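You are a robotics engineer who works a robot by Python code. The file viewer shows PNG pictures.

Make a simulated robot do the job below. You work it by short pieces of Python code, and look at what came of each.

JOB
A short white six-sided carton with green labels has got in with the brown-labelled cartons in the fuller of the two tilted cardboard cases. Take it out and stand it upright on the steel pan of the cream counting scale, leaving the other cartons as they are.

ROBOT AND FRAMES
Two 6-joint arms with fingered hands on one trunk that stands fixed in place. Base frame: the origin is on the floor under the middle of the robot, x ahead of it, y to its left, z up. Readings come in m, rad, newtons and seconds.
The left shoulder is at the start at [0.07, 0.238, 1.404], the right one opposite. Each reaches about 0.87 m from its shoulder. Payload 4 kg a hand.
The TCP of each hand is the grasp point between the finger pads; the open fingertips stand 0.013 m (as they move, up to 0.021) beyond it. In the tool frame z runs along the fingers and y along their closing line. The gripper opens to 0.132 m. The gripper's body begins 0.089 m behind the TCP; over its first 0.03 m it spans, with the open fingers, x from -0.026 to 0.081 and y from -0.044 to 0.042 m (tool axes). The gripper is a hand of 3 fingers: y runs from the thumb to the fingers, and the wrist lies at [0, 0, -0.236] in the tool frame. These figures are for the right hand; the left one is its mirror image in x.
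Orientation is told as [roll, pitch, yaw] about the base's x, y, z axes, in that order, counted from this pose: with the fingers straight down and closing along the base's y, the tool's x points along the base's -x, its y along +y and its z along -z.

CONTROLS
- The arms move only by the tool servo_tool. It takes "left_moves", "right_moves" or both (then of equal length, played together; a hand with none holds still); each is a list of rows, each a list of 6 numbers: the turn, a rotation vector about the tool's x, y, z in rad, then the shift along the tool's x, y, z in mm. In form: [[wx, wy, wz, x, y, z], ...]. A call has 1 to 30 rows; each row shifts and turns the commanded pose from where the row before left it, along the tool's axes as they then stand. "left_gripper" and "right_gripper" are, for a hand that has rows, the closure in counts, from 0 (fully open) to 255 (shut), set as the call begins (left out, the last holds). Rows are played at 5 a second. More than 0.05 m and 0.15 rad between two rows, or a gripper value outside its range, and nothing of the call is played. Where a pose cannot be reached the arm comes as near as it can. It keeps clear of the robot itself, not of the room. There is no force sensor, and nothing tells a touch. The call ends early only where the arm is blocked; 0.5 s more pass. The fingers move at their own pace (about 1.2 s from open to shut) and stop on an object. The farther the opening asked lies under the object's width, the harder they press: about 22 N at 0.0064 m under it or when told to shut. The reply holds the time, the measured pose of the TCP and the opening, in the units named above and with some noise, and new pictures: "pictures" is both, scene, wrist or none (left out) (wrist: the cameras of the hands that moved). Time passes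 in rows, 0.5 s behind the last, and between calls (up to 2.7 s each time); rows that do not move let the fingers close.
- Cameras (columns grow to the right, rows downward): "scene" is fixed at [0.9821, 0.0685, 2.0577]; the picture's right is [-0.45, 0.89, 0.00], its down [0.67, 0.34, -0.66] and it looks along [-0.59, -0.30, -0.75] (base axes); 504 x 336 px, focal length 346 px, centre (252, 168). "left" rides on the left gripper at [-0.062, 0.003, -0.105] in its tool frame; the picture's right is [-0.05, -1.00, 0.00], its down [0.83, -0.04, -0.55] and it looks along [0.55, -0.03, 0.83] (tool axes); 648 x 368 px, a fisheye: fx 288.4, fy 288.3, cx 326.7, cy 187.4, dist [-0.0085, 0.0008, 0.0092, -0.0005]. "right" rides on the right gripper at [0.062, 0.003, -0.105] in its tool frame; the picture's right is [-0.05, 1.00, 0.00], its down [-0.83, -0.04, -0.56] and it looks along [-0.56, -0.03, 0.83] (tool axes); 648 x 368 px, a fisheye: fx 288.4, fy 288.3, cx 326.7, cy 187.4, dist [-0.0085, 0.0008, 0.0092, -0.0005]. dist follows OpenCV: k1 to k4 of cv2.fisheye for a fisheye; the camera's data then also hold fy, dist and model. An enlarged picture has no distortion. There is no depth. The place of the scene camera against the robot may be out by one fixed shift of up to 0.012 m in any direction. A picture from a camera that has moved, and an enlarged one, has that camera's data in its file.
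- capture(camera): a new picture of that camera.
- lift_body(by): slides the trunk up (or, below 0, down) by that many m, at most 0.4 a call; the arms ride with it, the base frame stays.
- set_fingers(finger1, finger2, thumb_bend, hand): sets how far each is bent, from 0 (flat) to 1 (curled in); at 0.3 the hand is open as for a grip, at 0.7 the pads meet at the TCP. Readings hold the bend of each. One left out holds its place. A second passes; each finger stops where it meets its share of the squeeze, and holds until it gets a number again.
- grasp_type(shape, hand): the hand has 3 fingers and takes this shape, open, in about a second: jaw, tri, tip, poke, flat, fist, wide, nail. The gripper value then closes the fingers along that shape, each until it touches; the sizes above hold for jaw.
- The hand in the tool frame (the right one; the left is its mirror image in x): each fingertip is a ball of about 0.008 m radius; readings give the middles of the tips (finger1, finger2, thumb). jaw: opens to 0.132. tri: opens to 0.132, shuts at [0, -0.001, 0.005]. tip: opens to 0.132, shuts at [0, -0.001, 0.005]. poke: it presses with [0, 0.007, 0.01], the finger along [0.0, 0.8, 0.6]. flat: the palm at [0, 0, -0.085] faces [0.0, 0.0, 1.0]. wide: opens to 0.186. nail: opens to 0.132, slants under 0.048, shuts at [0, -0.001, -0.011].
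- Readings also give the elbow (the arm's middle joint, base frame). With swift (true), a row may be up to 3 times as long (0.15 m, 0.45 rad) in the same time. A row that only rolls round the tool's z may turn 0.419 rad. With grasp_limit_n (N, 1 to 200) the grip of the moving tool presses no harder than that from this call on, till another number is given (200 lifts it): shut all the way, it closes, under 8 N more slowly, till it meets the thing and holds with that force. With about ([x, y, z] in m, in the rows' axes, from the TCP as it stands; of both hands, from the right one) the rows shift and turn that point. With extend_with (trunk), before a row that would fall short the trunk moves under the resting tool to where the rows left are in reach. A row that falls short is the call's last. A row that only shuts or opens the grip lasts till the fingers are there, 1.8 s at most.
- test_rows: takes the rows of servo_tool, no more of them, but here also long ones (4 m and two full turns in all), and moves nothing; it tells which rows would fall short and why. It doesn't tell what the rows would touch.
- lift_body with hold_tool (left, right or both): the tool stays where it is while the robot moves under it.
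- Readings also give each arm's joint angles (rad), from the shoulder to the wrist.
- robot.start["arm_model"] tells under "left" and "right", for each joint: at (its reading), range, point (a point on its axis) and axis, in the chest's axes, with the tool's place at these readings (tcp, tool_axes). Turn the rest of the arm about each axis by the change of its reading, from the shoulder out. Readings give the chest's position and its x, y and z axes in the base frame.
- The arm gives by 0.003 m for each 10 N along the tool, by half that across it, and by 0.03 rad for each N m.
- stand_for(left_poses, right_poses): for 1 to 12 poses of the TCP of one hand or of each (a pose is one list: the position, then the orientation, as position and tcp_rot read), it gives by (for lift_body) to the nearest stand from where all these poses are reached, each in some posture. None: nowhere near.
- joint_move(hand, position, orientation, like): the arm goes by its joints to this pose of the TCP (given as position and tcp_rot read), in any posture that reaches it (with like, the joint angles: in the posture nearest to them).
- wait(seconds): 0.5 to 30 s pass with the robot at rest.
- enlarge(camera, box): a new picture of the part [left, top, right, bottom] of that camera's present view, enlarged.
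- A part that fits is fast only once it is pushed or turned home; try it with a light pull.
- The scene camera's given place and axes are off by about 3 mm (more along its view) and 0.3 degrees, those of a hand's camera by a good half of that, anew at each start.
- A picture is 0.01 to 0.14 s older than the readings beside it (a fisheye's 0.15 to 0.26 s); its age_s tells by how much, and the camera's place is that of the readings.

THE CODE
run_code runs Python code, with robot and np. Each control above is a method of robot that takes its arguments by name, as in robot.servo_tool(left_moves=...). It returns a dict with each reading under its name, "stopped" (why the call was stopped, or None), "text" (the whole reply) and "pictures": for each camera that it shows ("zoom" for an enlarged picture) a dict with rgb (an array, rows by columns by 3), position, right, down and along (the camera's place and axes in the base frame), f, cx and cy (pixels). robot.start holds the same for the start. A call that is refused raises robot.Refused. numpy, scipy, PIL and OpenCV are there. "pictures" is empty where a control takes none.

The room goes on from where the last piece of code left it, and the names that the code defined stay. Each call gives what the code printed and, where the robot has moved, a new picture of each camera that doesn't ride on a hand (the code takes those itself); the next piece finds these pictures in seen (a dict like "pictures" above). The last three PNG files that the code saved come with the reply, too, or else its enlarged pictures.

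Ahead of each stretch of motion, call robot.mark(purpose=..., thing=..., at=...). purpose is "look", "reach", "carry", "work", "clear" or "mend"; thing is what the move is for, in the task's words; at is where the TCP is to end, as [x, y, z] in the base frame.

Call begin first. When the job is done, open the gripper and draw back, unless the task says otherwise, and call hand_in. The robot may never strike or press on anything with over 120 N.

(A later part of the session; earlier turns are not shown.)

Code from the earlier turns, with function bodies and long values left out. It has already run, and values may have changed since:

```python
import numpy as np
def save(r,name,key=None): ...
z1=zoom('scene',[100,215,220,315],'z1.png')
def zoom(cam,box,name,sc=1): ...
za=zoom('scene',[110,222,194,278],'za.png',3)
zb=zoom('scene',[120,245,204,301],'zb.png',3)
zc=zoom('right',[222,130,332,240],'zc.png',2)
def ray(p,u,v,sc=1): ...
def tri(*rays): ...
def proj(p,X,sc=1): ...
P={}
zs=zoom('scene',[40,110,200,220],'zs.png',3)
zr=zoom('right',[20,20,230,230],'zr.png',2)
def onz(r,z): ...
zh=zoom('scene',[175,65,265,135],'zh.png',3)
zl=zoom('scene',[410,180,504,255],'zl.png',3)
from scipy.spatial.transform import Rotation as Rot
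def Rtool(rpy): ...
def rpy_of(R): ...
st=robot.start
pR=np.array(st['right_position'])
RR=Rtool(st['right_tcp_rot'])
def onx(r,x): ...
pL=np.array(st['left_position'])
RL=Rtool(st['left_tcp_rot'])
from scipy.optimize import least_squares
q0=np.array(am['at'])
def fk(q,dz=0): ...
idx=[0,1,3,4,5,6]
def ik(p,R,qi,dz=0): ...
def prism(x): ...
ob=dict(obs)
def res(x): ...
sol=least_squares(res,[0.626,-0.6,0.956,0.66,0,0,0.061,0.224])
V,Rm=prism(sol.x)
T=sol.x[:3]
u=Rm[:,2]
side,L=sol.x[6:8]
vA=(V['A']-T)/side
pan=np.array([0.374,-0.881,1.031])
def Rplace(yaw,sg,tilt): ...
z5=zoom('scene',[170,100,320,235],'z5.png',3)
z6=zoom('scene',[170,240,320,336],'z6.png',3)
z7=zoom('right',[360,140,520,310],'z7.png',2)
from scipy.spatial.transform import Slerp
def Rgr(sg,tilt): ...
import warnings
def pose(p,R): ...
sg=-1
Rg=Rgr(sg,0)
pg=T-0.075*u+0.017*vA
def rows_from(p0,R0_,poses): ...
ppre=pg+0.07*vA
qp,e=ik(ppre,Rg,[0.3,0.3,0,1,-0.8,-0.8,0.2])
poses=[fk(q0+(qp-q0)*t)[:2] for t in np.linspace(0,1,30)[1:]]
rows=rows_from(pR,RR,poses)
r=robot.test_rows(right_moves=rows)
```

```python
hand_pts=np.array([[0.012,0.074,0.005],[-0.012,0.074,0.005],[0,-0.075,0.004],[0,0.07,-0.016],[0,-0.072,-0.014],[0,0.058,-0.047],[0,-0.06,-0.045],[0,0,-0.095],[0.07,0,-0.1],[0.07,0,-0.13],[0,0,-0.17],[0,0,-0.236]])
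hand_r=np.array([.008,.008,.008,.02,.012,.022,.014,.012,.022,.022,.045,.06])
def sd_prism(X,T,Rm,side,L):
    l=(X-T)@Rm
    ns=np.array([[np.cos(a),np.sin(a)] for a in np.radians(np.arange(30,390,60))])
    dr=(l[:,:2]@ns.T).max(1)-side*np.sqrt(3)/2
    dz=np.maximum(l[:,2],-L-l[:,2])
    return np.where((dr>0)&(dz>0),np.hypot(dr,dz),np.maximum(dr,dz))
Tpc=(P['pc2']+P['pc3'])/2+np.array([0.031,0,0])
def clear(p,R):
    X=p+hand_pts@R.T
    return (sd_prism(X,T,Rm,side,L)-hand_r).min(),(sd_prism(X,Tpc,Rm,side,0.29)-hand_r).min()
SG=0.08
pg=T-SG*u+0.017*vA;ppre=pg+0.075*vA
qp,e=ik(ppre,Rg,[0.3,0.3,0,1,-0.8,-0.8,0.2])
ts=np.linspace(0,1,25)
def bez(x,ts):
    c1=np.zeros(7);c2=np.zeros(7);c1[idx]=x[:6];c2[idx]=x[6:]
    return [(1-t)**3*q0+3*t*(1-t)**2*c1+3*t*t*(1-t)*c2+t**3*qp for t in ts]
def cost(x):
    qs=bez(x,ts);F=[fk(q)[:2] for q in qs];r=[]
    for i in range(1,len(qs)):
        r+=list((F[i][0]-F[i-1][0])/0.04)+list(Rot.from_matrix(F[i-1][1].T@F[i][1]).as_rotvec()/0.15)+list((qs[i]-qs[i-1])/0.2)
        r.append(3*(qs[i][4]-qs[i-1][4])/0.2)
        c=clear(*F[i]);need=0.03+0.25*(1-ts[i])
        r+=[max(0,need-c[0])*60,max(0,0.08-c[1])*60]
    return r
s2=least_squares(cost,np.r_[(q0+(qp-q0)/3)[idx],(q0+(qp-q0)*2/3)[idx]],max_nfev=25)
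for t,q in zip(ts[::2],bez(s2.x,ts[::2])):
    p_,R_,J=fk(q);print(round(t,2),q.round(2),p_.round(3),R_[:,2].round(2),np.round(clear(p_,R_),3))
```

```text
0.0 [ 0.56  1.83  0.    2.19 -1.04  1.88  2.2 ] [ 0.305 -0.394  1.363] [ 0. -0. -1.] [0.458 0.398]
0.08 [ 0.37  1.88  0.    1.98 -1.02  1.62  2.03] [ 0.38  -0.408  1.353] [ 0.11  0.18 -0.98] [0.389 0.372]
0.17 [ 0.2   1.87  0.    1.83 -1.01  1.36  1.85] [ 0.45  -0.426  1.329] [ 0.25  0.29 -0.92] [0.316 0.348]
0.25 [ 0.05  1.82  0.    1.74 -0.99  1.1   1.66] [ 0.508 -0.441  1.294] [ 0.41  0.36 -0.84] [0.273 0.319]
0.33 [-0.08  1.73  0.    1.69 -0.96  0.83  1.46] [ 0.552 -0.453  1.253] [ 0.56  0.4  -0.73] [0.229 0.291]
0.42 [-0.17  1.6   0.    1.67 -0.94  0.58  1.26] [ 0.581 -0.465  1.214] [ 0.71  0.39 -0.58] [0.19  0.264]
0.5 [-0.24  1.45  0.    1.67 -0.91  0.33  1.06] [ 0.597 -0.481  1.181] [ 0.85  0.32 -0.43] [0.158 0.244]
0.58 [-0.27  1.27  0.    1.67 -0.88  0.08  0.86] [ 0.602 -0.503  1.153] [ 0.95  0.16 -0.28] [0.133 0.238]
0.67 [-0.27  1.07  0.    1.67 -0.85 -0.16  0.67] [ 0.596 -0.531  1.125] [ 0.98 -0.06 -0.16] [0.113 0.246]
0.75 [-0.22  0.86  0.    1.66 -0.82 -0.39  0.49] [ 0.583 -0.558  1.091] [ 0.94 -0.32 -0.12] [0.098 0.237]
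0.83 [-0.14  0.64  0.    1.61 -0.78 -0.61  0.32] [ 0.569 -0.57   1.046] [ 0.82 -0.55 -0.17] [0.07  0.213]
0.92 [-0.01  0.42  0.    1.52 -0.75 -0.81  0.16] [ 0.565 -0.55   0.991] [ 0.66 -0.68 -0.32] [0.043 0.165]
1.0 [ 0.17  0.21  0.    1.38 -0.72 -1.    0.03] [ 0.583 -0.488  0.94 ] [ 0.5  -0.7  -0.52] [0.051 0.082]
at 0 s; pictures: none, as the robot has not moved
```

```python
ppre=pg+0.075*vA+0.045*u
qp,e=ik(ppre,Rg,[0.3,0.3,0,1,-0.8,-0.8,0.2])
dirn=(pg-ppre)/np.linalg.norm(pg-ppre)
qd,_=ik(ppre-0.01*dirn,Rg,qp);tang=(qd-qp)/0.01
from math import comb
def bez(x,ts):
    c1=np.zeros(7);c2=np.zeros(7);c1[idx]=x[:6];c2[idx]=x[6:12]
    C=[q0,c1,c2,qp+tang*0.11,qp]
    return [sum(comb(4,k)*t**k*(1-t)**(4-k)*C[k] for k in range(5)) for t in ts]
s2=least_squares(cost,np.r_[(q0+(qp-q0)/4)[idx],(q0+(qp-q0)*2/4)[idx]],max_nfev=25)
tt=np.linspace(0,1,400);QQ=bez(s2.x,tt);FF=[fk(q)[:2] for q in QQ]
def resample(FF,dp,dr):
    s_=[0]
    for a,b in zip(FF[:-1],FF[1:]):
        s_.append(s_[-1]+np.hypot(np.linalg.norm(b[0]-a[0])/dp,Rot.from_matrix(a[1].T@b[1]).magnitude()/dr))
    return np.array(s_)
s_=resample(FF,0.045,0.15);print(s_[-1])
N=28
w=np.ones(N);w[0]=0.5;w[-3:]=[0.8,0.6,0.4]
sk=np.cumsum(w)/w.sum()*s_[-1]
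tk=np.interp(sk,s_,tt);Qk=bez(s2.x,tk)
arc=[fk(q)[:2] for q in Qk]
for q,(p_,R_) in list(zip(Qk,arc))[1::2]: print(q.round(2),p_.round(3),R_[:,2].round(2),np.round(clear(p_,R_),3))
rows=rows_from(pR,RR,arc)
print(np.max([np.linalg.norm(r_[:3]) for r_ in rows]),np.max([np.linalg.norm(r_[3:]) for r_ in rows]))
print(robot.test_rows(right_moves=rows)['text'])
Rp,h=Rplace(np.radians(-95),-1,0);pp=pan+[0,0,L-SG]-0.017*h
slp=Slerp([0,1],Rot.from_matrix([Rg,Rp]))
rest=[(pg,Rg),(pg+[0,0,0.08],Rg),(np.array([0.56,-0.6,1.12]),slp(0.4).as_matrix()),(np.array([0.47,-0.73,1.22]),slp(0.8).as_matrix()),(pp+[0,0,0.04],Rp),(pp,Rp),(pp-0.1*h+[0,0,0.03],Rp)]
print(robot.test_rows(right_moves=rows_from(pR,RR,arc[1::2]+rest))['text'])
q=qp
for p_,R_ in rest:
    q,e=ik(p_,R_,q);print(q.round(2),round(e,4),fk(q)[2][3].round(2))
```

```text
24.063314717046445
[ 0.46  1.88  0.    2.08 -1.02  1.7   2.08] [ 0.349 -0.393  1.362] [ 0.08  0.12 -0.99] [0.418 0.384]
[ 0.29  1.92  0.    1.93 -0.99  1.46  1.91] [ 0.413 -0.406  1.353] [ 0.19  0.23 -0.95] [0.359 0.365]
[ 0.11  1.92  0.    1.79 -0.96  1.24  1.75] [ 0.473 -0.43   1.325] [ 0.31  0.3  -0.9 ] [0.31  0.341]
[-0.04  1.87  0.    1.69 -0.92  1.01  1.58] [ 0.521 -0.454  1.282] [ 0.43  0.35 -0.83] [0.26  0.315]
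[-0.16  1.76  0.    1.63 -0.87  0.79  1.41] [ 0.557 -0.474  1.238] [ 0.57  0.38 -0.72] [0.211 0.292]
[-0.23  1.61  0.    1.6  -0.83  0.54  1.22] [ 0.584 -0.495  1.202] [ 0.73  0.36 -0.58] [0.173 0.276]
[-0.26  1.45  0.    1.59 -0.78  0.3   1.03] [ 0.6   -0.518  1.176] [ 0.88  0.25 -0.41] [0.15  0.271]
[-0.25  1.27  0.    1.6  -0.74  0.05  0.84] [ 0.607 -0.544  1.156] [ 0.96  0.08 -0.26] [0.14  0.278]
[-0.23  1.09  0.    1.62 -0.69 -0.2   0.65] [ 0.603 -0.569  1.136] [ 0.98 -0.15 -0.16] [0.118 0.276]
[-0.18  0.9   0.    1.64 -0.65 -0.45  0.46] [ 0.591 -0.585  1.11 ] [ 0.91 -0.38 -0.13] [0.1   0.254]
[-0.1   0.71  0.    1.65 -0.61 -0.69  0.27] [ 0.576 -0.585  1.076] [ 0.79 -0.58 -0.19] [0.094 0.223]
[-0.01  0.52  0.    1.65 -0.58 -0.92  0.09] [ 0.566 -0.563  1.038] [ 0.65 -0.69 -0.32] [0.067 0.181]
[ 0.09  0.37  0.    1.6  -0.57 -1.07 -0.04] [ 0.568 -0.527  1.004] [ 0.54 -0.71 -0.46] [0.061 0.137]
[ 0.16  0.3   0.    1.48 -0.6  -1.07 -0.05] [ 0.582 -0.515  0.976] [ 0.5  -0.7  -0.52] [0.051 0.116]
0.126187379081662 35.29209469525251
right hand would fall short: row 13, 14, 15, 16, 17, 18, 19, 20, 21, 22, 23, 24, 25, 26, 27 (row 13: the arm can't take that pose from this posture; short by 0.019 m and 0.122 rad; another posture of the arm reaches the last pose; with extend_with the robot looks for a place from which the rows are in reach)
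right fingertips at the last pose, as now bent (base frame): [[0.648, -0.483, 0.99], [0.647, -0.498, 1.009], [0.518, -0.546, 0.952]]
right hand would fall short: row 7, 8, 9, 10, 11, 12, 13, 14, 15, 16, 17, 18, 19, 20, 21 (row 7: the arm can't take that pose from this posture; short by 0.037 m and 0.244 rad; another posture of the arm reaches the last pose; with extend_with the robot looks for a place from which the rows are in reach)
right fingertips at the last pose, as now bent (base frame): [[0.457, -0.776, 1.195], [0.456, -0.776, 1.219], [0.308, -0.762, 1.207]]
[ 0.36  0.26  0.    0.96 -0.78 -0.79  0.17] 0.0 [ 0.21 -0.32  1.12]
[ 0.3   0.32  0.    1.29 -0.58 -1.   -0.06] 0.0 [ 0.19 -0.34  1.12]
[ 0.31  0.44  0.    1.56 -0.7  -1.41 -0.22] 0.0 [ 0.19 -0.37  1.14]
[ 0.24  0.82  0.    1.56 -0.63 -1.56 -0.2 ] 0.0 [ 0.15 -0.47  1.2 ]
[ 0.    1.12  0.    1.3  -0.45 -1.41  0.11] 0.0 [ 0.1  -0.53  1.26]
[ 0.05  1.01  0.    1.21 -0.58 -1.35  0.14] 0.0 [ 0.11 -0.51  1.23]
[-0.06  1.02  0.    1.6  -0.54 -1.68  0.04] 0.0 [ 0.09 -0.51  1.23]
at 0 s; pictures: scene
```

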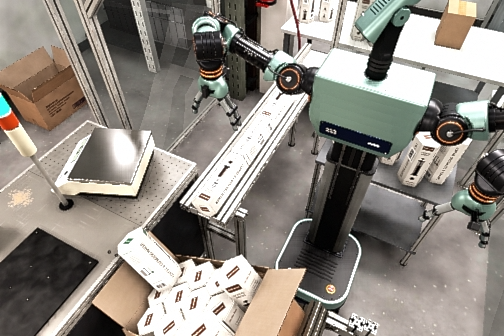

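```python
def lin_eval(qe):
    F=[fk(q0+(qe-q0)*t)[:2] for t in np.linspace(0,1,41)]
    X=np.array([f[0] for f in F]);d=X[-1]-X[0];d/=np.linalg.norm(d)
    dev=np.linalg.norm(np.cross(X-X[0],d),axis=1).max()
    C=np.array([clear(*f) for f in F])
    return round(dev,3),round(np.linalg.norm(np.diff(X,axis=0),axis=1).sum(),3),C.min(0).round(3),X[:,2].min().round(3)
for q,(p_,R_) in list(zip(Qk,arc))[16:]: print(q.round(2),p_.round(3),lin_eval(q))
for off in ([0,0,0.15],[0,0,0.2],[0.0,0.03,0.17]):
    pe=pg+0.02*vA+off;q,e=ik(pe,Rg,qp);print(off,pe.round(3),q.round(2),lin_eval(q))
for dzp in (0.15,0.2):
  for pit in (10,20,30):
    Re=Rg@Rot.from_rotvec([0,-np.radians(pit),0]).as_matrix()
    pe=pg+0.02*vA+[0,0,dzp];q,e=ik(pe,Re,qp);print(dzp,pit,Re[:,2].round(2),q.round(2),lin_eval(q))
```

```text
[-0.24  1.18  0.    1.61 -0.71 -0.07  0.74] [ 0.606 -0.557  1.147] (np.float64(0.185), np.float64(0.589), array([0.131, 0.267]), np.float64(1.147))
[-0.23  1.09  0.    1.62 -0.69 -0.2   0.65] [ 0.603 -0.569  1.136] (np.float64(0.205), np.float64(0.632), array([0.118, 0.261]), np.float64(1.136))
[-0.2   0.99  0.    1.63 -0.67 -0.32  0.55] [ 0.598 -0.579  1.124] (np.float64(0.224), np.float64(0.677), array([0.108, 0.256]), np.float64(1.124))
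[-0.18  0.9   0.    1.64 -0.65 -0.45  0.46] [ 0.591 -0.585  1.11 ] (np.float64(0.243), np.float64(0.724), array([0.1 , 0.25]), np.float64(1.11))
[-0.14  0.8   0.    1.65 -0.63 -0.57  0.36] [ 0.584 -0.588  1.094] (np.float64(0.261), np.float64(0.771), array([0.096, 0.239]), np.float64(1.094))
[-0.1   0.71  0.    1.65 -0.61 -0.69  0.27] [ 0.576 -0.585  1.076] (np.float64(0.277), np.float64(0.818), array([0.092, 0.223]), np.float64(1.076))
[-0.06  0.61  0.    1.65 -0.6  -0.81  0.18] [ 0.57  -0.577  1.057] (np.float64(0.291), np.float64(0.865), array([0.079, 0.203]), np.float64(1.057))
[-0.01  0.52  0.    1.65 -0.58 -0.92  0.09] [ 0.566 -0.563  1.038] (np.float64(0.304), np.float64(0.91), array([0.067, 0.181]), np.float64(1.038))
[ 0.04  0.43  0.    1.63 -0.57 -1.01  0.02] [ 0.565 -0.544  1.02 ] (np.float64(0.315), np.float64(0.953), array([0.059, 0.157]), np.float64(1.02))
[ 0.09  0.37  0.    1.6  -0.57 -1.07 -0.04] [ 0.568 -0.527  1.004] (np.float64(0.324), np.float64(0.986), array([0.05 , 0.137]), np.float64(1.004))
[ 0.13  0.32  0.    1.54 -0.58 -1.09 -0.06] [ 0.575 -0.516  0.989] (np.float64(0.33), np.float64(1.01), array([0.039, 0.125]), np.float64(0.989))
[ 0.16  0.3   0.    1.48 -0.6  -1.07 -0.05] [ 0.582 -0.515  0.976] (np.float64(0.334), np.float64(1.023), array([0.025, 0.116]), np.float64(0.976))
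[0, 0, 0.15] [ 0.61  -0.526  1.062] [ 0.28  0.36  0.    1.57 -0.47 -1.23 -0.21] (np.float64(0.343), np.float64(1.032), array([0.06 , 0.147]), np.float64(1.062))
[0, 0, 0.2] [ 0.61  -0.526  1.112] [ 0.33  0.4   0.    1.67 -0.41 -1.35 -0.28] (np.float64(0.347), np.float64(1.031), array([0.097, 0.173]), np.float64(1.112))
[0.0, 0.03, 0.17] [ 0.61  -0.496  1.082] [ 0.3   0.29  0.    1.64 -0.53 -1.3  -0.26] (np.float64(0.343), np.float64(1.022), array([0.075, 0.131]), np.float64(1.082))
0.15 10 [ 0.49 -0.79 -0.37] [ 0.27  0.27  0.    1.5  -0.76 -1.14 -0.08] (np.float64(0.334), np.float64(0.982), array([0.061, 0.125]), np.float64(1.062))
0.15 20 [ 0.46 -0.86 -0.21] [ 0.28  0.21  0.    1.39 -1.07 -1.09  0.1 ] (np.float64(0.327), np.float64(0.939), array([0.061, 0.087]), np.float64(1.062))
0.15 30 [ 0.42 -0.91 -0.05] [ 0.32  0.16  0.    1.22 -1.37 -1.08  0.33] (np.float64(0.323), np.float64(0.915), array([0.062, 0.053]), np.float64(1.062))
0.2 10 [ 0.49 -0.79 -0.37] [ 0.3   0.31  0.    1.62 -0.69 -1.24 -0.19] (np.float64(0.337), np.float64(0.98), array([0.098, 0.156]), np.float64(1.112))
0.2 20 [ 0.46 -0.86 -0.21] [ 0.3   0.23  0.    1.52 -0.98 -1.16 -0.04] (np.float64(0.327), np.float64(0.931), array([0.099, 0.121]), np.float64(1.112))
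0.2 30 [ 0.42 -0.91 -0.05] [ 0.31  0.18  0.    1.38 -1.28 -1.12  0.16] (np.float64(0.318), np.float64(0.893), array([0.097, 0.084]), np.float64(1.112))
at 0 s; pictures: none, as the robot has not moved
```

```python
def seg2(qm,n,k=0.09):
    C=[qm,qm+(qp-qm)*0.35,qp+tang*k,qp]
    return [sum(comb(3,j)*t**j*(1-t)**(3-j)*C[j] for j in range(4)) for t in np.linspace(0,1,n)]
def cost2(x):
    qm=np.zeros(7);qm[idx]=x
    r=[]
    qs1=[q0+(qm-q0)*t for t in np.linspace(0,1,13)];qs2=seg2(qm,10)
    qs=qs1+qs2[1:];F=[fk(q)[:2] for q in qs]
    for i in range(1,len(qs)):
        r+=list((F[i][0]-F[i-1][0])/0.04)+list(Rot.from_matrix(F[i-1][1].T@F[i][1]).as_rotvec()/0.15)+list((qs[i]-qs[i-1])/0.25)
        r.append(max(0,0.05-clear(*F[i])[0])*100)
    X=np.array([f[0] for f in F[:13]]);d=X[-1]-X[0];d/=np.linalg.norm(d)
    r+=list(np.maximum(0,np.linalg.norm(np.cross(X-X[0],d),axis=1)-0.175)*400)
    r+=[max(0,qm[5]+0.35)*100,max(0,qm[1]-1.2)*100,max(0,1.13-X[-1,2])*400]
    return r
s3=least_squares(cost2,Qk[18][idx],max_nfev=40)
qm=np.zeros(7);qm[idx]=s3.x;print(qm.round(2),lin_eval(qm))
for q in [q0+(qm-q0)*t for t in np.linspace(0,1,7)]+seg2(qm,9)[1:]:
    p_,R_,J=fk(q);print(q.round(2),p_.round(3),R_[:,2].round(2),np.round(clear(p_,R_),3),J[3].round(2))
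```

```text
[-0.48  1.2   0.    1.9  -0.97 -0.35  0.93] (np.float64(0.176), np.float64(0.53), array([0.109, 0.197]), np.float64(1.13))
[ 0.56  1.83  0.    2.19 -1.04  1.88  2.2 ] [ 0.305 -0.394  1.363] [ 0. -0. -1.] [0.458 0.398] [ 0.05 -0.55  1.49]
[ 0.39  1.73  0.    2.14 -1.02  1.51  1.99] [ 0.379 -0.332  1.324] [ 0.13  0.33 -0.93] [0.355 0.34 ] [ 0.08 -0.55  1.46]
[ 0.21  1.62  0.    2.1  -1.01  1.14  1.78] [ 0.447 -0.287  1.301] [ 0.29  0.59 -0.76] [0.339 0.267] [ 0.1  -0.56  1.42]
[ 0.04  1.52  0.    2.05 -1.    0.76  1.57] [ 0.51  -0.276  1.28 ] [ 0.49  0.69 -0.53] [0.329 0.229] [ 0.1  -0.56  1.39]
[-0.13  1.41  0.    2.   -0.99  0.39  1.36] [ 0.561 -0.306  1.249] [ 0.72  0.62 -0.32] [0.284 0.22 ] [ 0.09 -0.55  1.35]
[-0.3   1.31  0.    1.95 -0.98  0.02  1.15] [ 0.584 -0.373  1.198] [ 0.91  0.37 -0.2 ] [0.202 0.204] [ 0.07 -0.55  1.31]
[-0.48  1.2   0.    1.9  -0.97 -0.35  0.93] [ 0.562 -0.464  1.13 ] [ 0.99  0.01 -0.16] [0.109 0.199] [ 0.04 -0.54  1.29]
[-0.39  1.07  0.    1.86 -0.91 -0.46  0.79] [ 0.569 -0.508  1.141] [ 0.98 -0.18 -0.07] [0.119 0.225] [ 0.04 -0.52  1.25]
[-0.3   0.93  0.    1.83 -0.84 -0.6   0.62] [ 0.568 -0.542  1.141] [ 0.93 -0.38 -0.03] [0.134 0.231] [ 0.04 -0.5   1.21]
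[-0.21  0.79  0.    1.81 -0.77 -0.76  0.43] [ 0.56  -0.562  1.127] [ 0.83 -0.55 -0.06] [0.126 0.223] [ 0.05 -0.46  1.18]
[-0.13  0.65  0.    1.79 -0.69 -0.9   0.26] [ 0.554 -0.566  1.1  ] [ 0.72 -0.67 -0.15] [0.118 0.203] [ 0.07 -0.43  1.15]
[-0.04  0.52  0.    1.76 -0.63 -1.02  0.11] [ 0.552 -0.554  1.067] [ 0.63 -0.73 -0.28] [0.097 0.176] [ 0.09 -0.4   1.12]
[ 0.03  0.41  0.    1.7  -0.59 -1.1  -0.  ] [ 0.557 -0.534  1.034] [ 0.56 -0.73 -0.4 ] [0.077 0.147] [ 0.11 -0.37  1.11]
[ 0.1   0.34  0.    1.61 -0.58 -1.12 -0.06] [ 0.567 -0.517  1.004] [ 0.51 -0.71 -0.49] [0.068 0.125] [ 0.13 -0.34  1.1 ]
[ 0.16  0.3   0.    1.48 -0.6  -1.07 -0.05] [ 0.582 -0.515  0.976] [ 0.5  -0.7  -0.52] [0.051 0.116] [ 0.15 -0.33  1.11]
at 0 s; pictures: none, as the robot has not moved
```

```python
qm[5]=-0.39;print(lin_eval(qm))
pm,Rmm,_=fk(qm)
robot.mark(purpose='reach',thing='short white six-sided carton with green labels',at=[float(v) for v in pg])
r=robot.joint_move(hand='right',position=[float(v) for v in pm],orientation=[float(v) for v in rpy_of(Rmm)],like=[float(v) for v in qm])
print(r['text'])
```

```text
(np.float64(0.181), np.float64(0.538), array([0.113, 0.206]), np.float64(1.135))
t: 4.7
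left_position: [0.3139, 0.3258, 1.2667]
left_tcp_rot: [0.001, 0.001, -0.001]
left_gripper_width: 0.132
left_shape: jaw
left_bend: [0.3, 0.3, 0.3]
left_fingertips: [[-0.0112, 0.0744, 0.0046], [0.0117, 0.0738, 0.005], [0.0002, -0.0749, 0.004]]
left_joint angles: [0.206, 2.044, 0.0, 2.436, -1.098, 1.363, -0.806]
left_elbow: [0.0707, 0.5215, 1.5506]
right_position: [0.5623, -0.4733, 1.1347]
right_tcp_rot: [1.196, -1.159, -1.248]
right_gripper_width: 0.1318
right_shape: jaw
right_bend: [0.3, 0.3, 0.3]
right_fingertips: [[0.0114, 0.0738, 0.0049], [-0.012, 0.0746, 0.0049], [-0.0001, -0.075, 0.0039]]
right_joint angles: [-0.487, 1.204, 0.0, 1.908, -0.974, -0.398, 0.942]
right_elbow: [0.0432, -0.5405, 1.2906]
trunk travel left (down, up): [-0.849, 0.091]
chest position: [0.0012, -0.0009, 1.4058]
chest axes: [[1.0, 0.0, -0.0013], [0.0, 1.0, 0.0002], [0.0013, -0.0002, 1.0]]
at 5 s; pictures: scene
```

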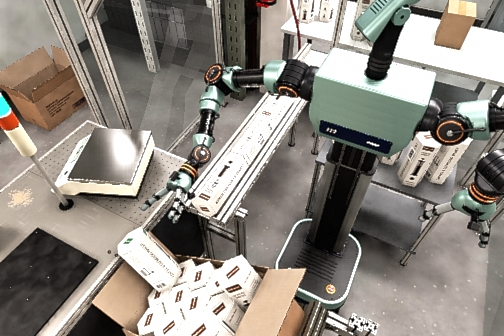

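```python
def cur(r): return np.array(r['right_position']),Rtool(r['right_tcp_rot'])
pc,Rc=cur(r);last=r
zh2=zoom('scene',[135,175,219,231],'zh2.png',3);h2=(pc,Rc)
def bezp(C,t):
    n=len(C)-1;return sum(comb(n,j)*t**j*(1-t)**(n-j)*np.array(C[j]) for j in range(n+1))
sl=Slerp([0,1],Rot.from_matrix([Rc,Rg]))
n=11;path=[]
C=[pc,pc+[0,-0.035,-0.025],ppre-0.06*dirn,ppre]
for i in range(1,n+1):
    t=i/n;e_=0.5*t+0.5*(t*t*(3-2*t))
    path.append((bezp(C,e_),sl(min(1,0.6*t+0.4*np.sin(t*np.pi/2))).as_matrix()))
q=np.array(r['right_joint angles'])
for p_,R_ in path:
    q,e=ik(p_,R_,q,0.003);print(q.round(2),p_.round(3),np.round(clear(p_,R_),3),fk(q)[2][3].round(2))
rows=rows_from(pc,Rc,path)
print(np.max([np.linalg.norm(r_[:3]) for r_ in rows]),np.max([np.linalg.norm(r_[3:]) for r_ in rows]))
print(robot.test_rows(right_moves=rows_from(pc,Rc,path+rest))['text'])
```

```text
zh2.png (336, 504, 3) {'f': 2078.5, 'cx': 702.0, 'cy': -42.0}
[-0.43  1.13  0.    1.94 -0.65 -0.46  0.6 ] [ 0.562 -0.479  1.13 ] [0.106 0.212] [ 0.04 -0.53  1.27]
[-0.37  1.04  0.    1.96 -0.44 -0.55  0.35] [ 0.562 -0.485  1.122] [0.103 0.209] [ 0.04 -0.51  1.24]
[-0.31  0.92  0.    1.96 -0.33 -0.65  0.16] [ 0.562 -0.491  1.11 ] [0.099 0.201] [ 0.04 -0.49  1.21]
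[-0.24  0.8   0.    1.94 -0.29 -0.75  0.04] [ 0.561 -0.496  1.094] [0.092 0.19 ] [ 0.05 -0.47  1.18]
[-0.18  0.69  0.    1.91 -0.31 -0.83 -0.04] [ 0.562 -0.499  1.075] [0.084 0.177] [ 0.05 -0.44  1.15]
[-0.12  0.58  0.    1.85 -0.36 -0.89 -0.09] [ 0.563 -0.502  1.055] [0.076 0.163] [ 0.07 -0.41  1.13]
[-0.07  0.49  0.    1.78 -0.42 -0.93 -0.1 ] [ 0.565 -0.504  1.034] [0.07  0.151] [ 0.08 -0.39  1.12]
[-0.01  0.42  0.    1.7  -0.48 -0.97 -0.1 ] [ 0.568 -0.507  1.015] [0.065 0.14 ] [ 0.1  -0.37  1.11]
[ 0.05  0.36  0.    1.62 -0.53 -1.   -0.08] [ 0.573 -0.509  0.998] [0.061 0.126] [ 0.11 -0.35  1.1 ]
[ 0.11  0.32  0.    1.54 -0.57 -1.03 -0.06] [ 0.577 -0.512  0.985] [0.056 0.124] [ 0.13 -0.34  1.1 ]
[ 0.16  0.3   0.    1.47 -0.6  -1.06 -0.04] [ 0.582 -0.515  0.976] [0.051 0.116] [ 0.15 -0.33  1.1 ]
0.11176093535134887 20.942189729373762
every row is in reach
right fingertips at the last pose, as now bent (base frame): [[0.458, -0.775, 1.195], [0.458, -0.775, 1.219], [0.31, -0.761, 1.206]]
at 5 s; pictures: scene, zh2.png
```

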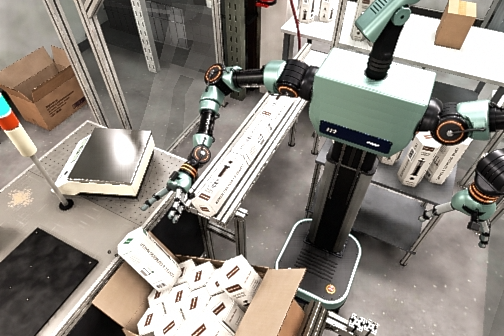

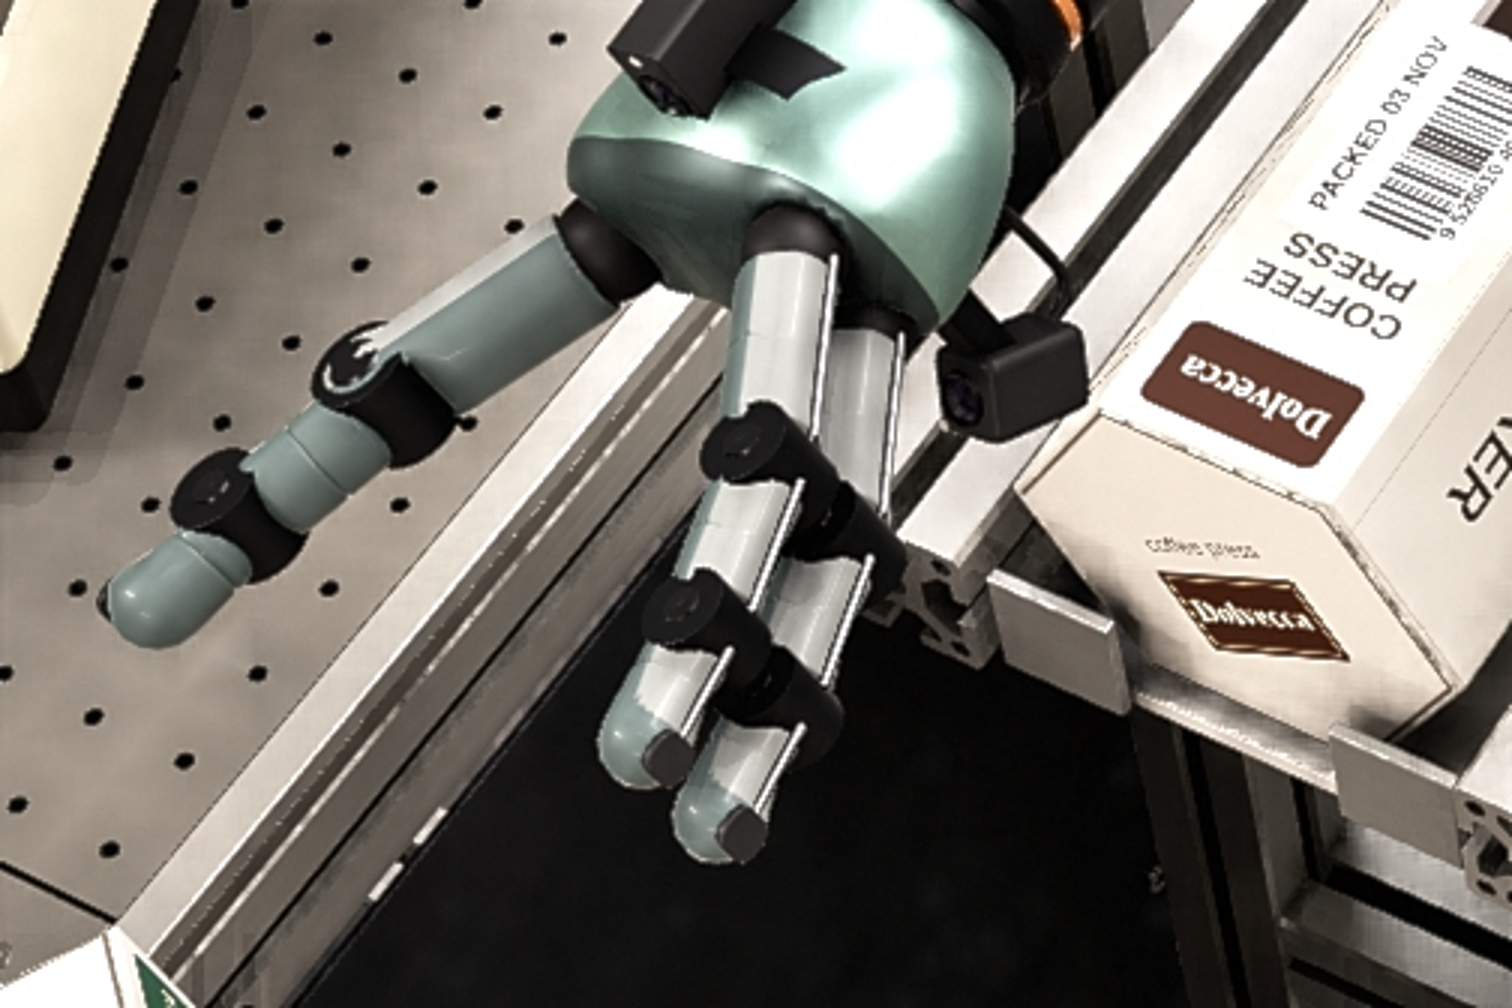

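```python
ft=np.array(last['right_fingertips'])
for k,uv in zip((2,1,0),((155,600),(645,742),(720,817))):
    X=pc+Rc@ft[k];o,d=ray(zh2,*uv,3);print(k,proj(zh2,X,3).round(0),uv,(X-o)-((X-o)@d)*d)
r=robot.servo_tool(right_moves=rows,pictures='wrist');last=r
print({k:r[k] for k in ('stopped','t','right_position','right_tcp_rot','right_joint angles','chest position')})
w1=save(robot.capture(camera='right'),'w1.png')
zw1=zoom('right',[150,0,510,360],'zw1.png',2)
zs1=zoom('scene',[110,205,230,300],'zs1.png',3)
```

```text
2 [178. 590.] (155, 600) [-0.0035  0.0024 -0.    ]
1 [670. 725.] (645, 742) [-0.0042  0.0023  0.0007]
0 [742. 801.] (720, 817) [-0.0039  0.0019  0.0008]
{'stopped': None, 't': 8.0, 'right_position': [0.584, -0.5152, 0.9763], 'right_tcp_rot': [0.565, -0.922, -1.616], 'right_joint angles': [0.155, 0.3, 0.0, 1.471, -0.604, -1.054, -0.04], 'chest position': [0.0018, 0.0006, 1.405]}
zw1.png (648, 648, 3) {'f': 369.2, 'cx': 315.5, 'cy': 342.2}
zs1.png (336, 504, 3) {'f': 1225.2, 'cx': 542.0, 'cy': -130.9}
at 8 s; pictures: scene, w1.png, zw1.png, zs1.png
```

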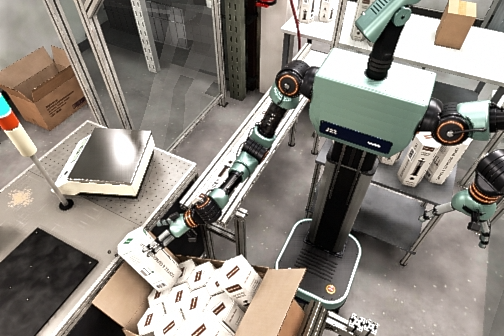

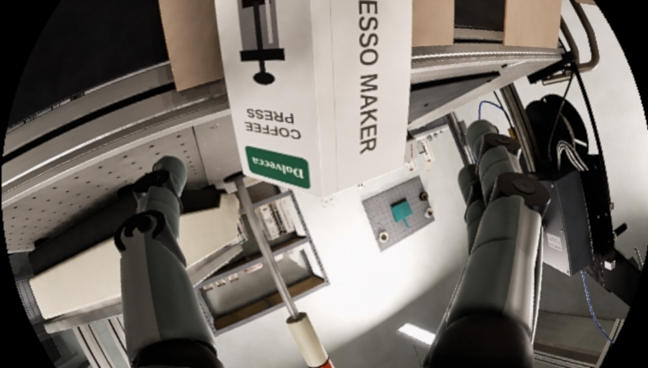

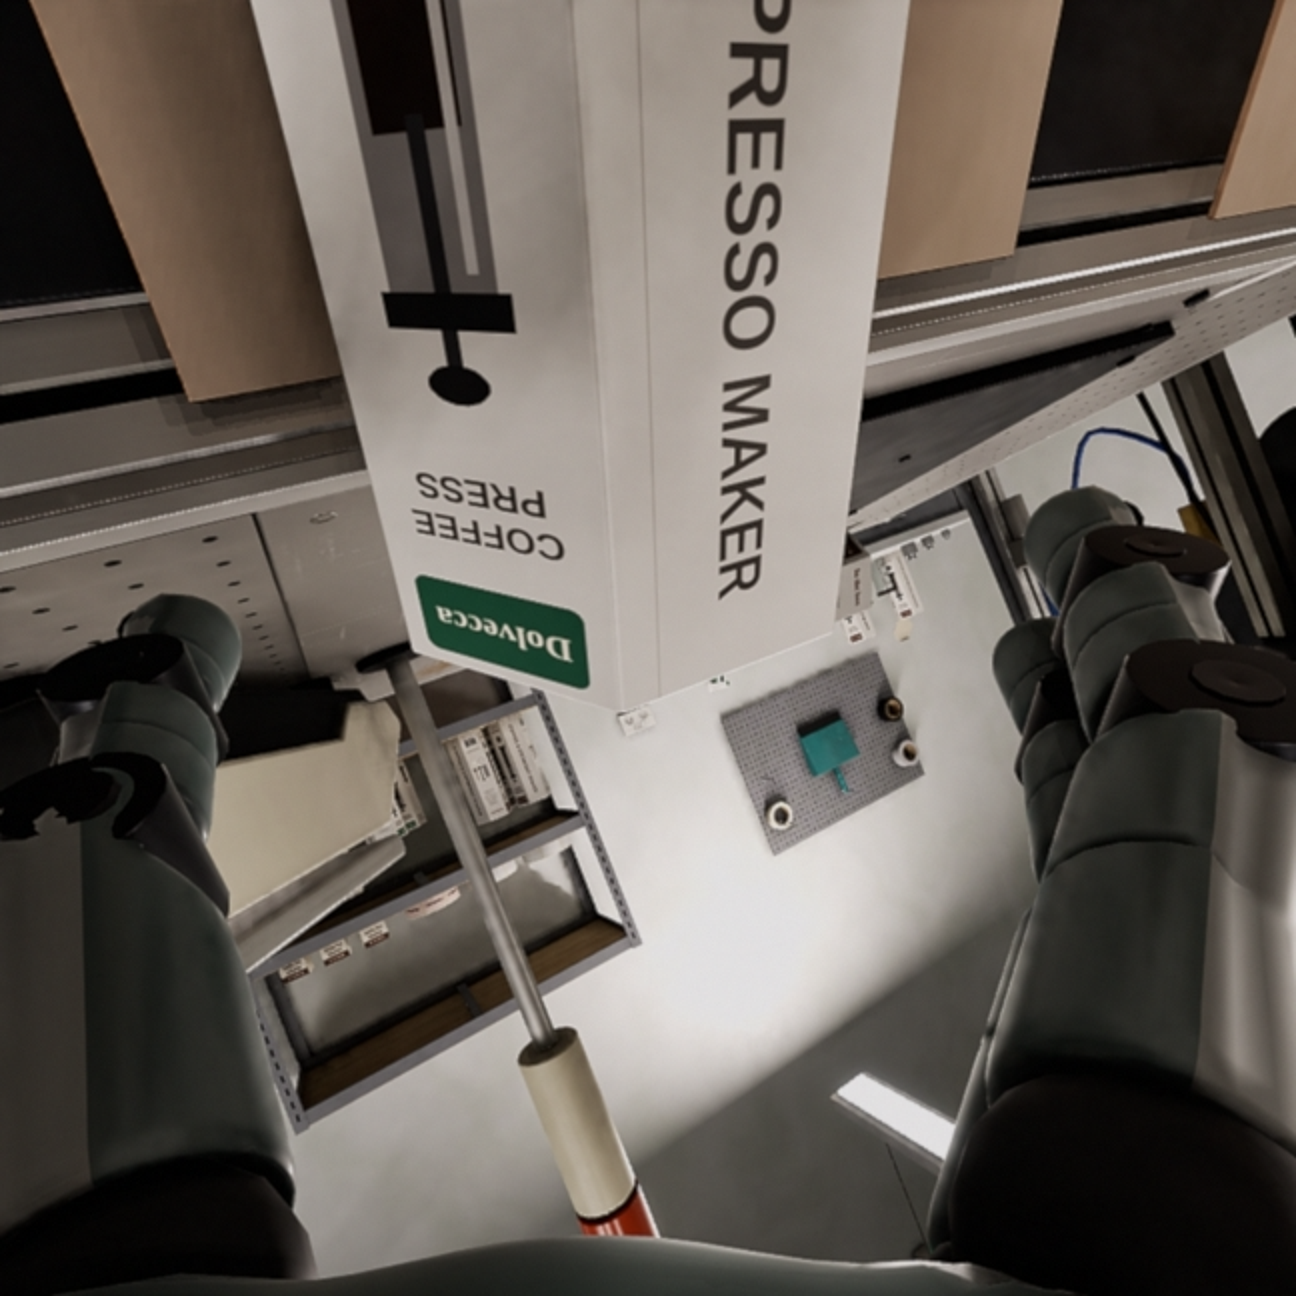

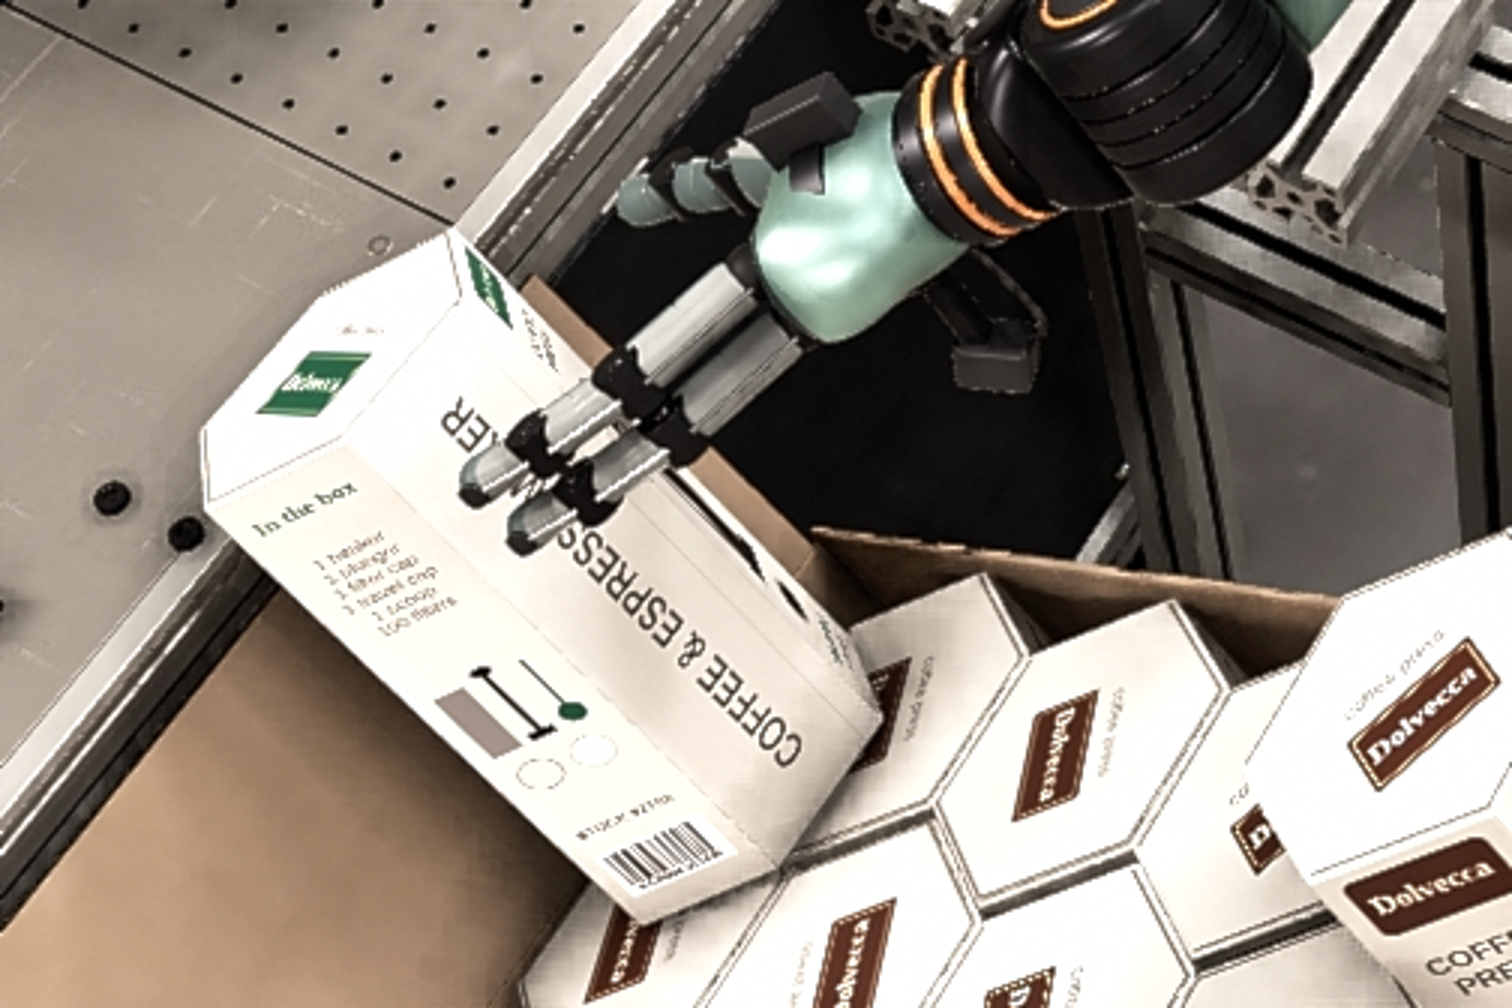

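```python
p3,R3=cur(last)
for k,uv in zip('FAB',((412,650),(620,710),(833,632))): print(k,proj(zw1,V[k],2).round(0),uv)
for k,uv in zip((2,1,0),((640,203),(482,478),(530,527))): print(k,proj(zs1,p3+R3@ft[k],3).round(0),uv)
# bundle adjustment
scene_imgs=[id(x) for x in (za,zb,zs,zh,zl,zh2,zs1,z1)]
toolR={id(zc):RR,id(zr):RR,id(zw1):R3}
def cray(x,pp,u_,v_,sc):
    o,d=ray(pp,u_,v_,sc)
    if id(pp) in toolR:
        Rt=toolR[id(pp)];k=20 if pp is zw1 else 26
        return o+Rt@x[14:17]+x[k:k+3],Rot.from_rotvec(Rt@x[17:20]+x[k+3:k+6]).apply(d)
    return o+x[8:11],Rot.from_rotvec(x[11:14]).apply(d)
ob2={k:list(v) for k,v in ob.items()}
ob2['F'].append((zw1,412,650,2));ob2['A'].append((zw1,620,710,2));ob2['B'].append((zw1,833,632,2))
edges=[('F',(zw1,251,0,2)),('B',(zw1,910,0,2)),('A',(zw1,574,0,2))]
ftL=np.array(st['left_fingertips'])
tips=[(pR+RR@ft[1],(zh,968,915,3)),(pR+RR@ft[2],(zh,402,672,3)),(pL+RL@ftL[2],(zl,410,525,3)),(pL+RL@ftL[0],(zl,1212,875,3))]
tips+=[(h2[0]+h2[1]@ft[k],(zh2,*uv,3)) for k,uv in zip((2,1,0),((155,600),(645,742),(720,817)))]
tips+=[(p3+R3@ft[k],(zs1,*uv,3)) for k,uv in zip((2,1,0),((640,203),(482,478),(530,527)))]
panobs=[((zs,1043,192,3),(zr,487,745,2)),((zs,527,163,3),(zr,283,920,2)),((zs,270,630,3),(zr,635,1200,2)),((zs,853,665,3),)]
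def resb(x):
    o,_=prism(x[:8]);r=[]
    for k,vs in ob2.items():
        for a in vs:
            oo,d=cray(x,*a);r+=list(np.cross(o[k]-oo,d)/0.0007)
    for k,a in edges:
        oo,d=cray(x,*a);n=np.cross(d,o[k]-o[k.lower()]);r.append((o[k]-oo)@n/np.linalg.norm(n)/0.0005)
    for X,a in tips:
        oo,d=cray(x,*a);r+=list(np.cross(X-oo,d)/0.002)
    for i,vs in enumerate(panobs):
        X=np.r_[x[33+2*i:35+2*i],x[32]]
        for a in vs:
            oo,d=cray(x,*a);r+=list(np.cross(X-oo,d)/0.0015)
    r+=list(x[8:11]/0.007)+list(x[11:14]/0.005)+list(x[14:17]/0.002)+list(x[17:20]/0.003)
    for k in(20,26): r+=list(x[k:k+3]/0.0007)+list(x[k+3:k+6]/0.002)
    return r
x0=np.r_[sol.x,np.zeros(24),1.031,0.194,-0.82,0.288,-1.052,0.555,-0.942,0.459,-0.713]
sb=least_squares(resb,x0,x_scale=0.001);xb=sb.x
print(xb[:8],'\nscene',xb[8:14],'\nhand',xb[14:20],'\npan',xb[32:],np.abs(sb.fun).max())
cov=np.linalg.inv(sb.jac.T@sb.jac);print(np.sqrt(np.diag(cov))[[0,1,2,7,32]])
V2,Rm2=prism(xb[:8]);print(xb[:3]-T,Rm2[:,2],(V2['A']-xb[:3])/xb[6],vA)
```

```text
F [428. 648.] (412, 650)
A [633. 709.] (620, 710)
B [840. 629.] (833, 632)
2 [655. 196.] (640, 203)
1 [499. 476.] (482, 478)
0 [547. 523.] (530, 527)
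[ 0.6236 -0.5966  0.9565  0.6538 -0.0269 -0.0104  0.0611  0.2249] 
scene [-0.0043  0.0003  0.0037  0.0037 -0.0012  0.0005] 
hand [ 0.0001  0.0014 -0.0001 -0.0007  0.002  -0.0019] 
pan [ 1.0331  0.1933 -0.8154  0.287  -1.0449  0.5532 -0.9355  0.4572 -0.7077] 1.2669880683808492
[0.0009 0.0014 0.0019 0.0007 0.0029]
[-0.0028  0.0037  0.0002] [-0.0283 -0.608   0.7934] [-0.4988  0.6965  0.5159] [-0.4979  0.6968  0.5163]
at 8 s; pictures: none, as the robot has not moved
```

```python
V,Rm=V2,Rm2;T=xb[:3].copy();u=Rm[:,2];side,L=xb[6:8];vA=(V['A']-T)/side
Rg=Rgr(-1,0);pg=T-SG*u+0.016*vA
pc,Rc=cur(last)
sl=Slerp([0,1],Rot.from_matrix([Rc,Rg]))
path=[(bezp([pc,pg+0.045*vA+0.015*u,pg],t),sl(min(1,2*t)).as_matrix()) for t in (0.15,0.38,0.62,0.82,0.95,1.0)]
for p_,R_ in path: print(np.round(clear(p_,R_),3))
robot.mark(purpose='reach',thing='short white six-sided carton with green labels',at=[float(v) for v in pg])
r=robot.servo_tool(right_moves=rows_from(pc,Rc,path));last=r
print({k:r[k] for k in ('stopped','t','right_position','right_tcp_rot','right_joint angles','chest position')},pg,rpy_of(Rg))
w2=save(robot.capture(camera='right'),'w2.png')
zs2=zoom('scene',[110,215,215,290],'zs2.png',3)
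```

```text
[0.04  0.109]
[0.028 0.099]
[0.014 0.091]
[0.003 0.086]
[-0.003  0.083]
[-0.003  0.082]
{'stopped': None, 't': 9.5, 'right_position': [0.6182, -0.5381, 0.9022], 'right_tcp_rot': [0.558, -0.915, -1.618], 'right_joint angles': [0.34, 0.262, 0.0, 0.99, -0.773, -0.806, 0.164], 'chest position': [0.0021, 0.0005, 1.405]} [ 0.6178 -0.5368  0.9012] [ 0.5593 -0.9164 -1.6172]
zs2.png (336, 504, 3) {'f': 1552.0, 'cx': 653.0, 'cy': -210.6}
at 10 s; pictures: scene, w2.png, zs2.png
```

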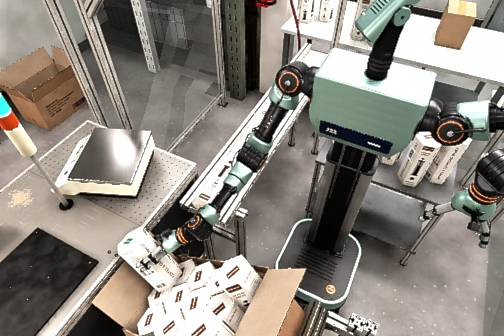

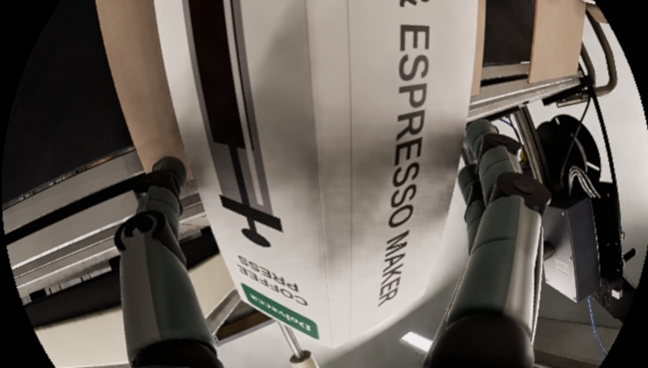

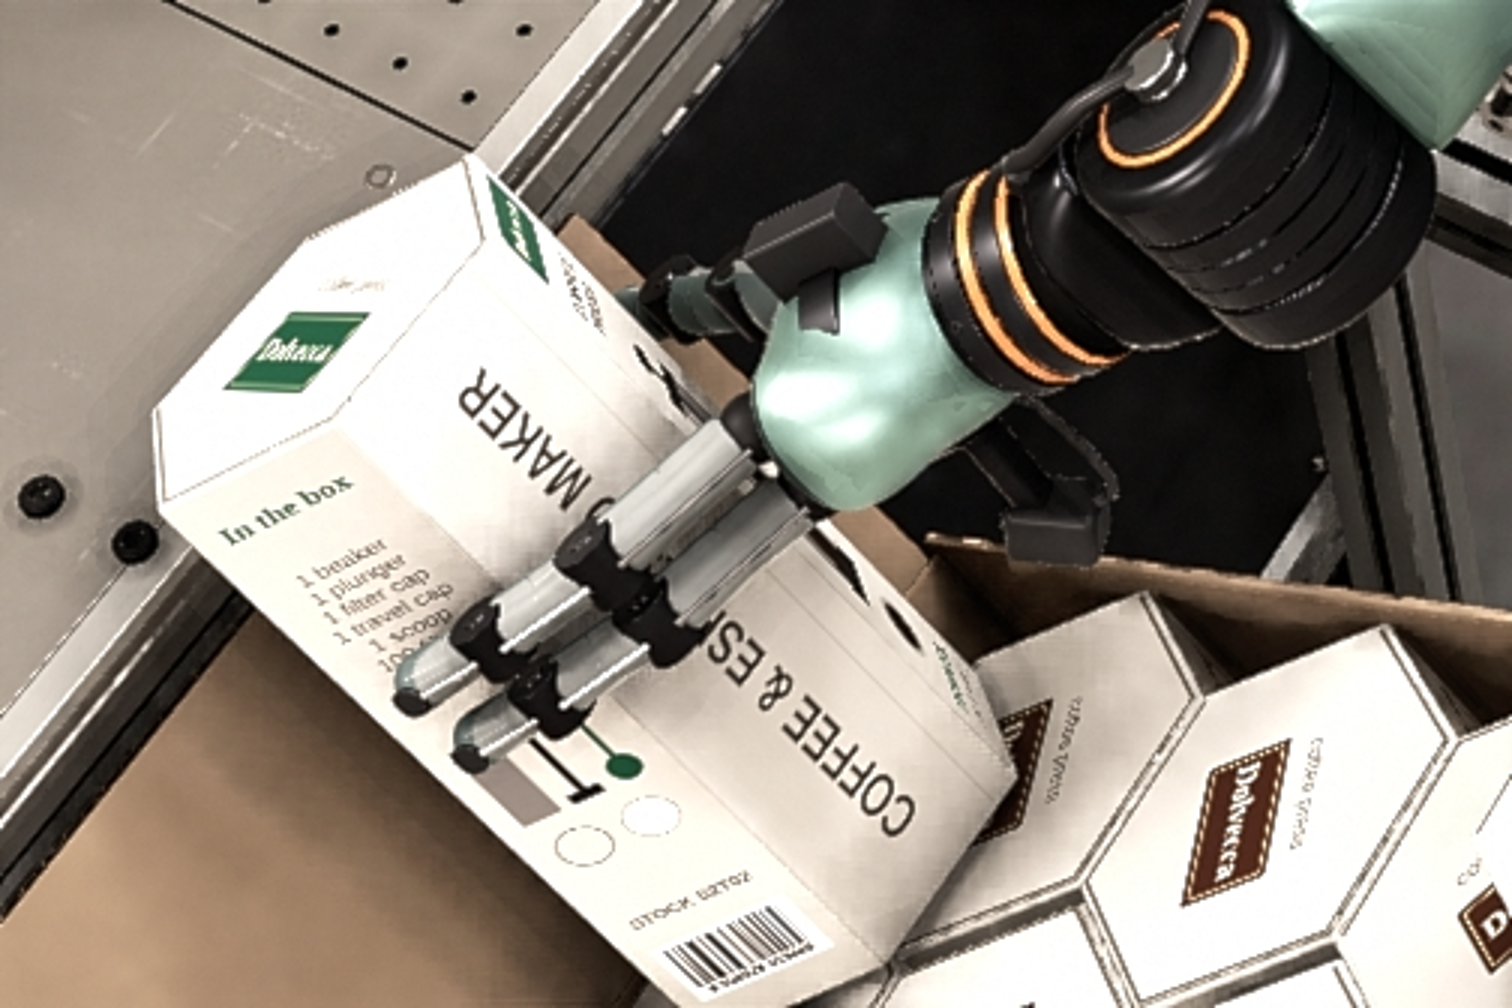

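```python
zw2=zoom('right',[150,0,510,360],'zw2.png',2);h4=cur(last)
r=robot.servo_tool(right_moves=[[0,0,0,0,0,0]],right_gripper=255);last=r
print({k:r[k] for k in ('stopped','t','right_position','right_tcp_rot','right_gripper_width','right_bend','right_fingertips')})
zw3=zoom('right',[150,0,510,360],'zw3.png',2)
zs3=zoom('scene',[110,215,215,290],'zs3.png',3)
```

```text
zw2.png (648, 648, 3) {'f': 369.2, 'cx': 315.5, 'cy': 342.2}
{'stopped': None, 't': 11.9, 'right_position': [0.6177, -0.538, 0.9022], 'right_tcp_rot': [0.558, -0.915, -1.617], 'right_gripper_width': 0.1056, 'right_bend': [0.38, 0.38, 0.39], 'right_fingertips': [[0.0126, 0.0595, 0.0057], [-0.012, 0.0602, 0.0072], [-0.0003, -0.0572, 0.0053]]}
zw3.png (648, 648, 3) {'f': 369.2, 'cx': 315.5, 'cy': 342.2}
zs3.png (336, 504, 3) {'f': 1552.0, 'cx': 653.0, 'cy': -210.6}
at 12 s; pictures: scene, zw2.png, zw3.png, zs3.png
```

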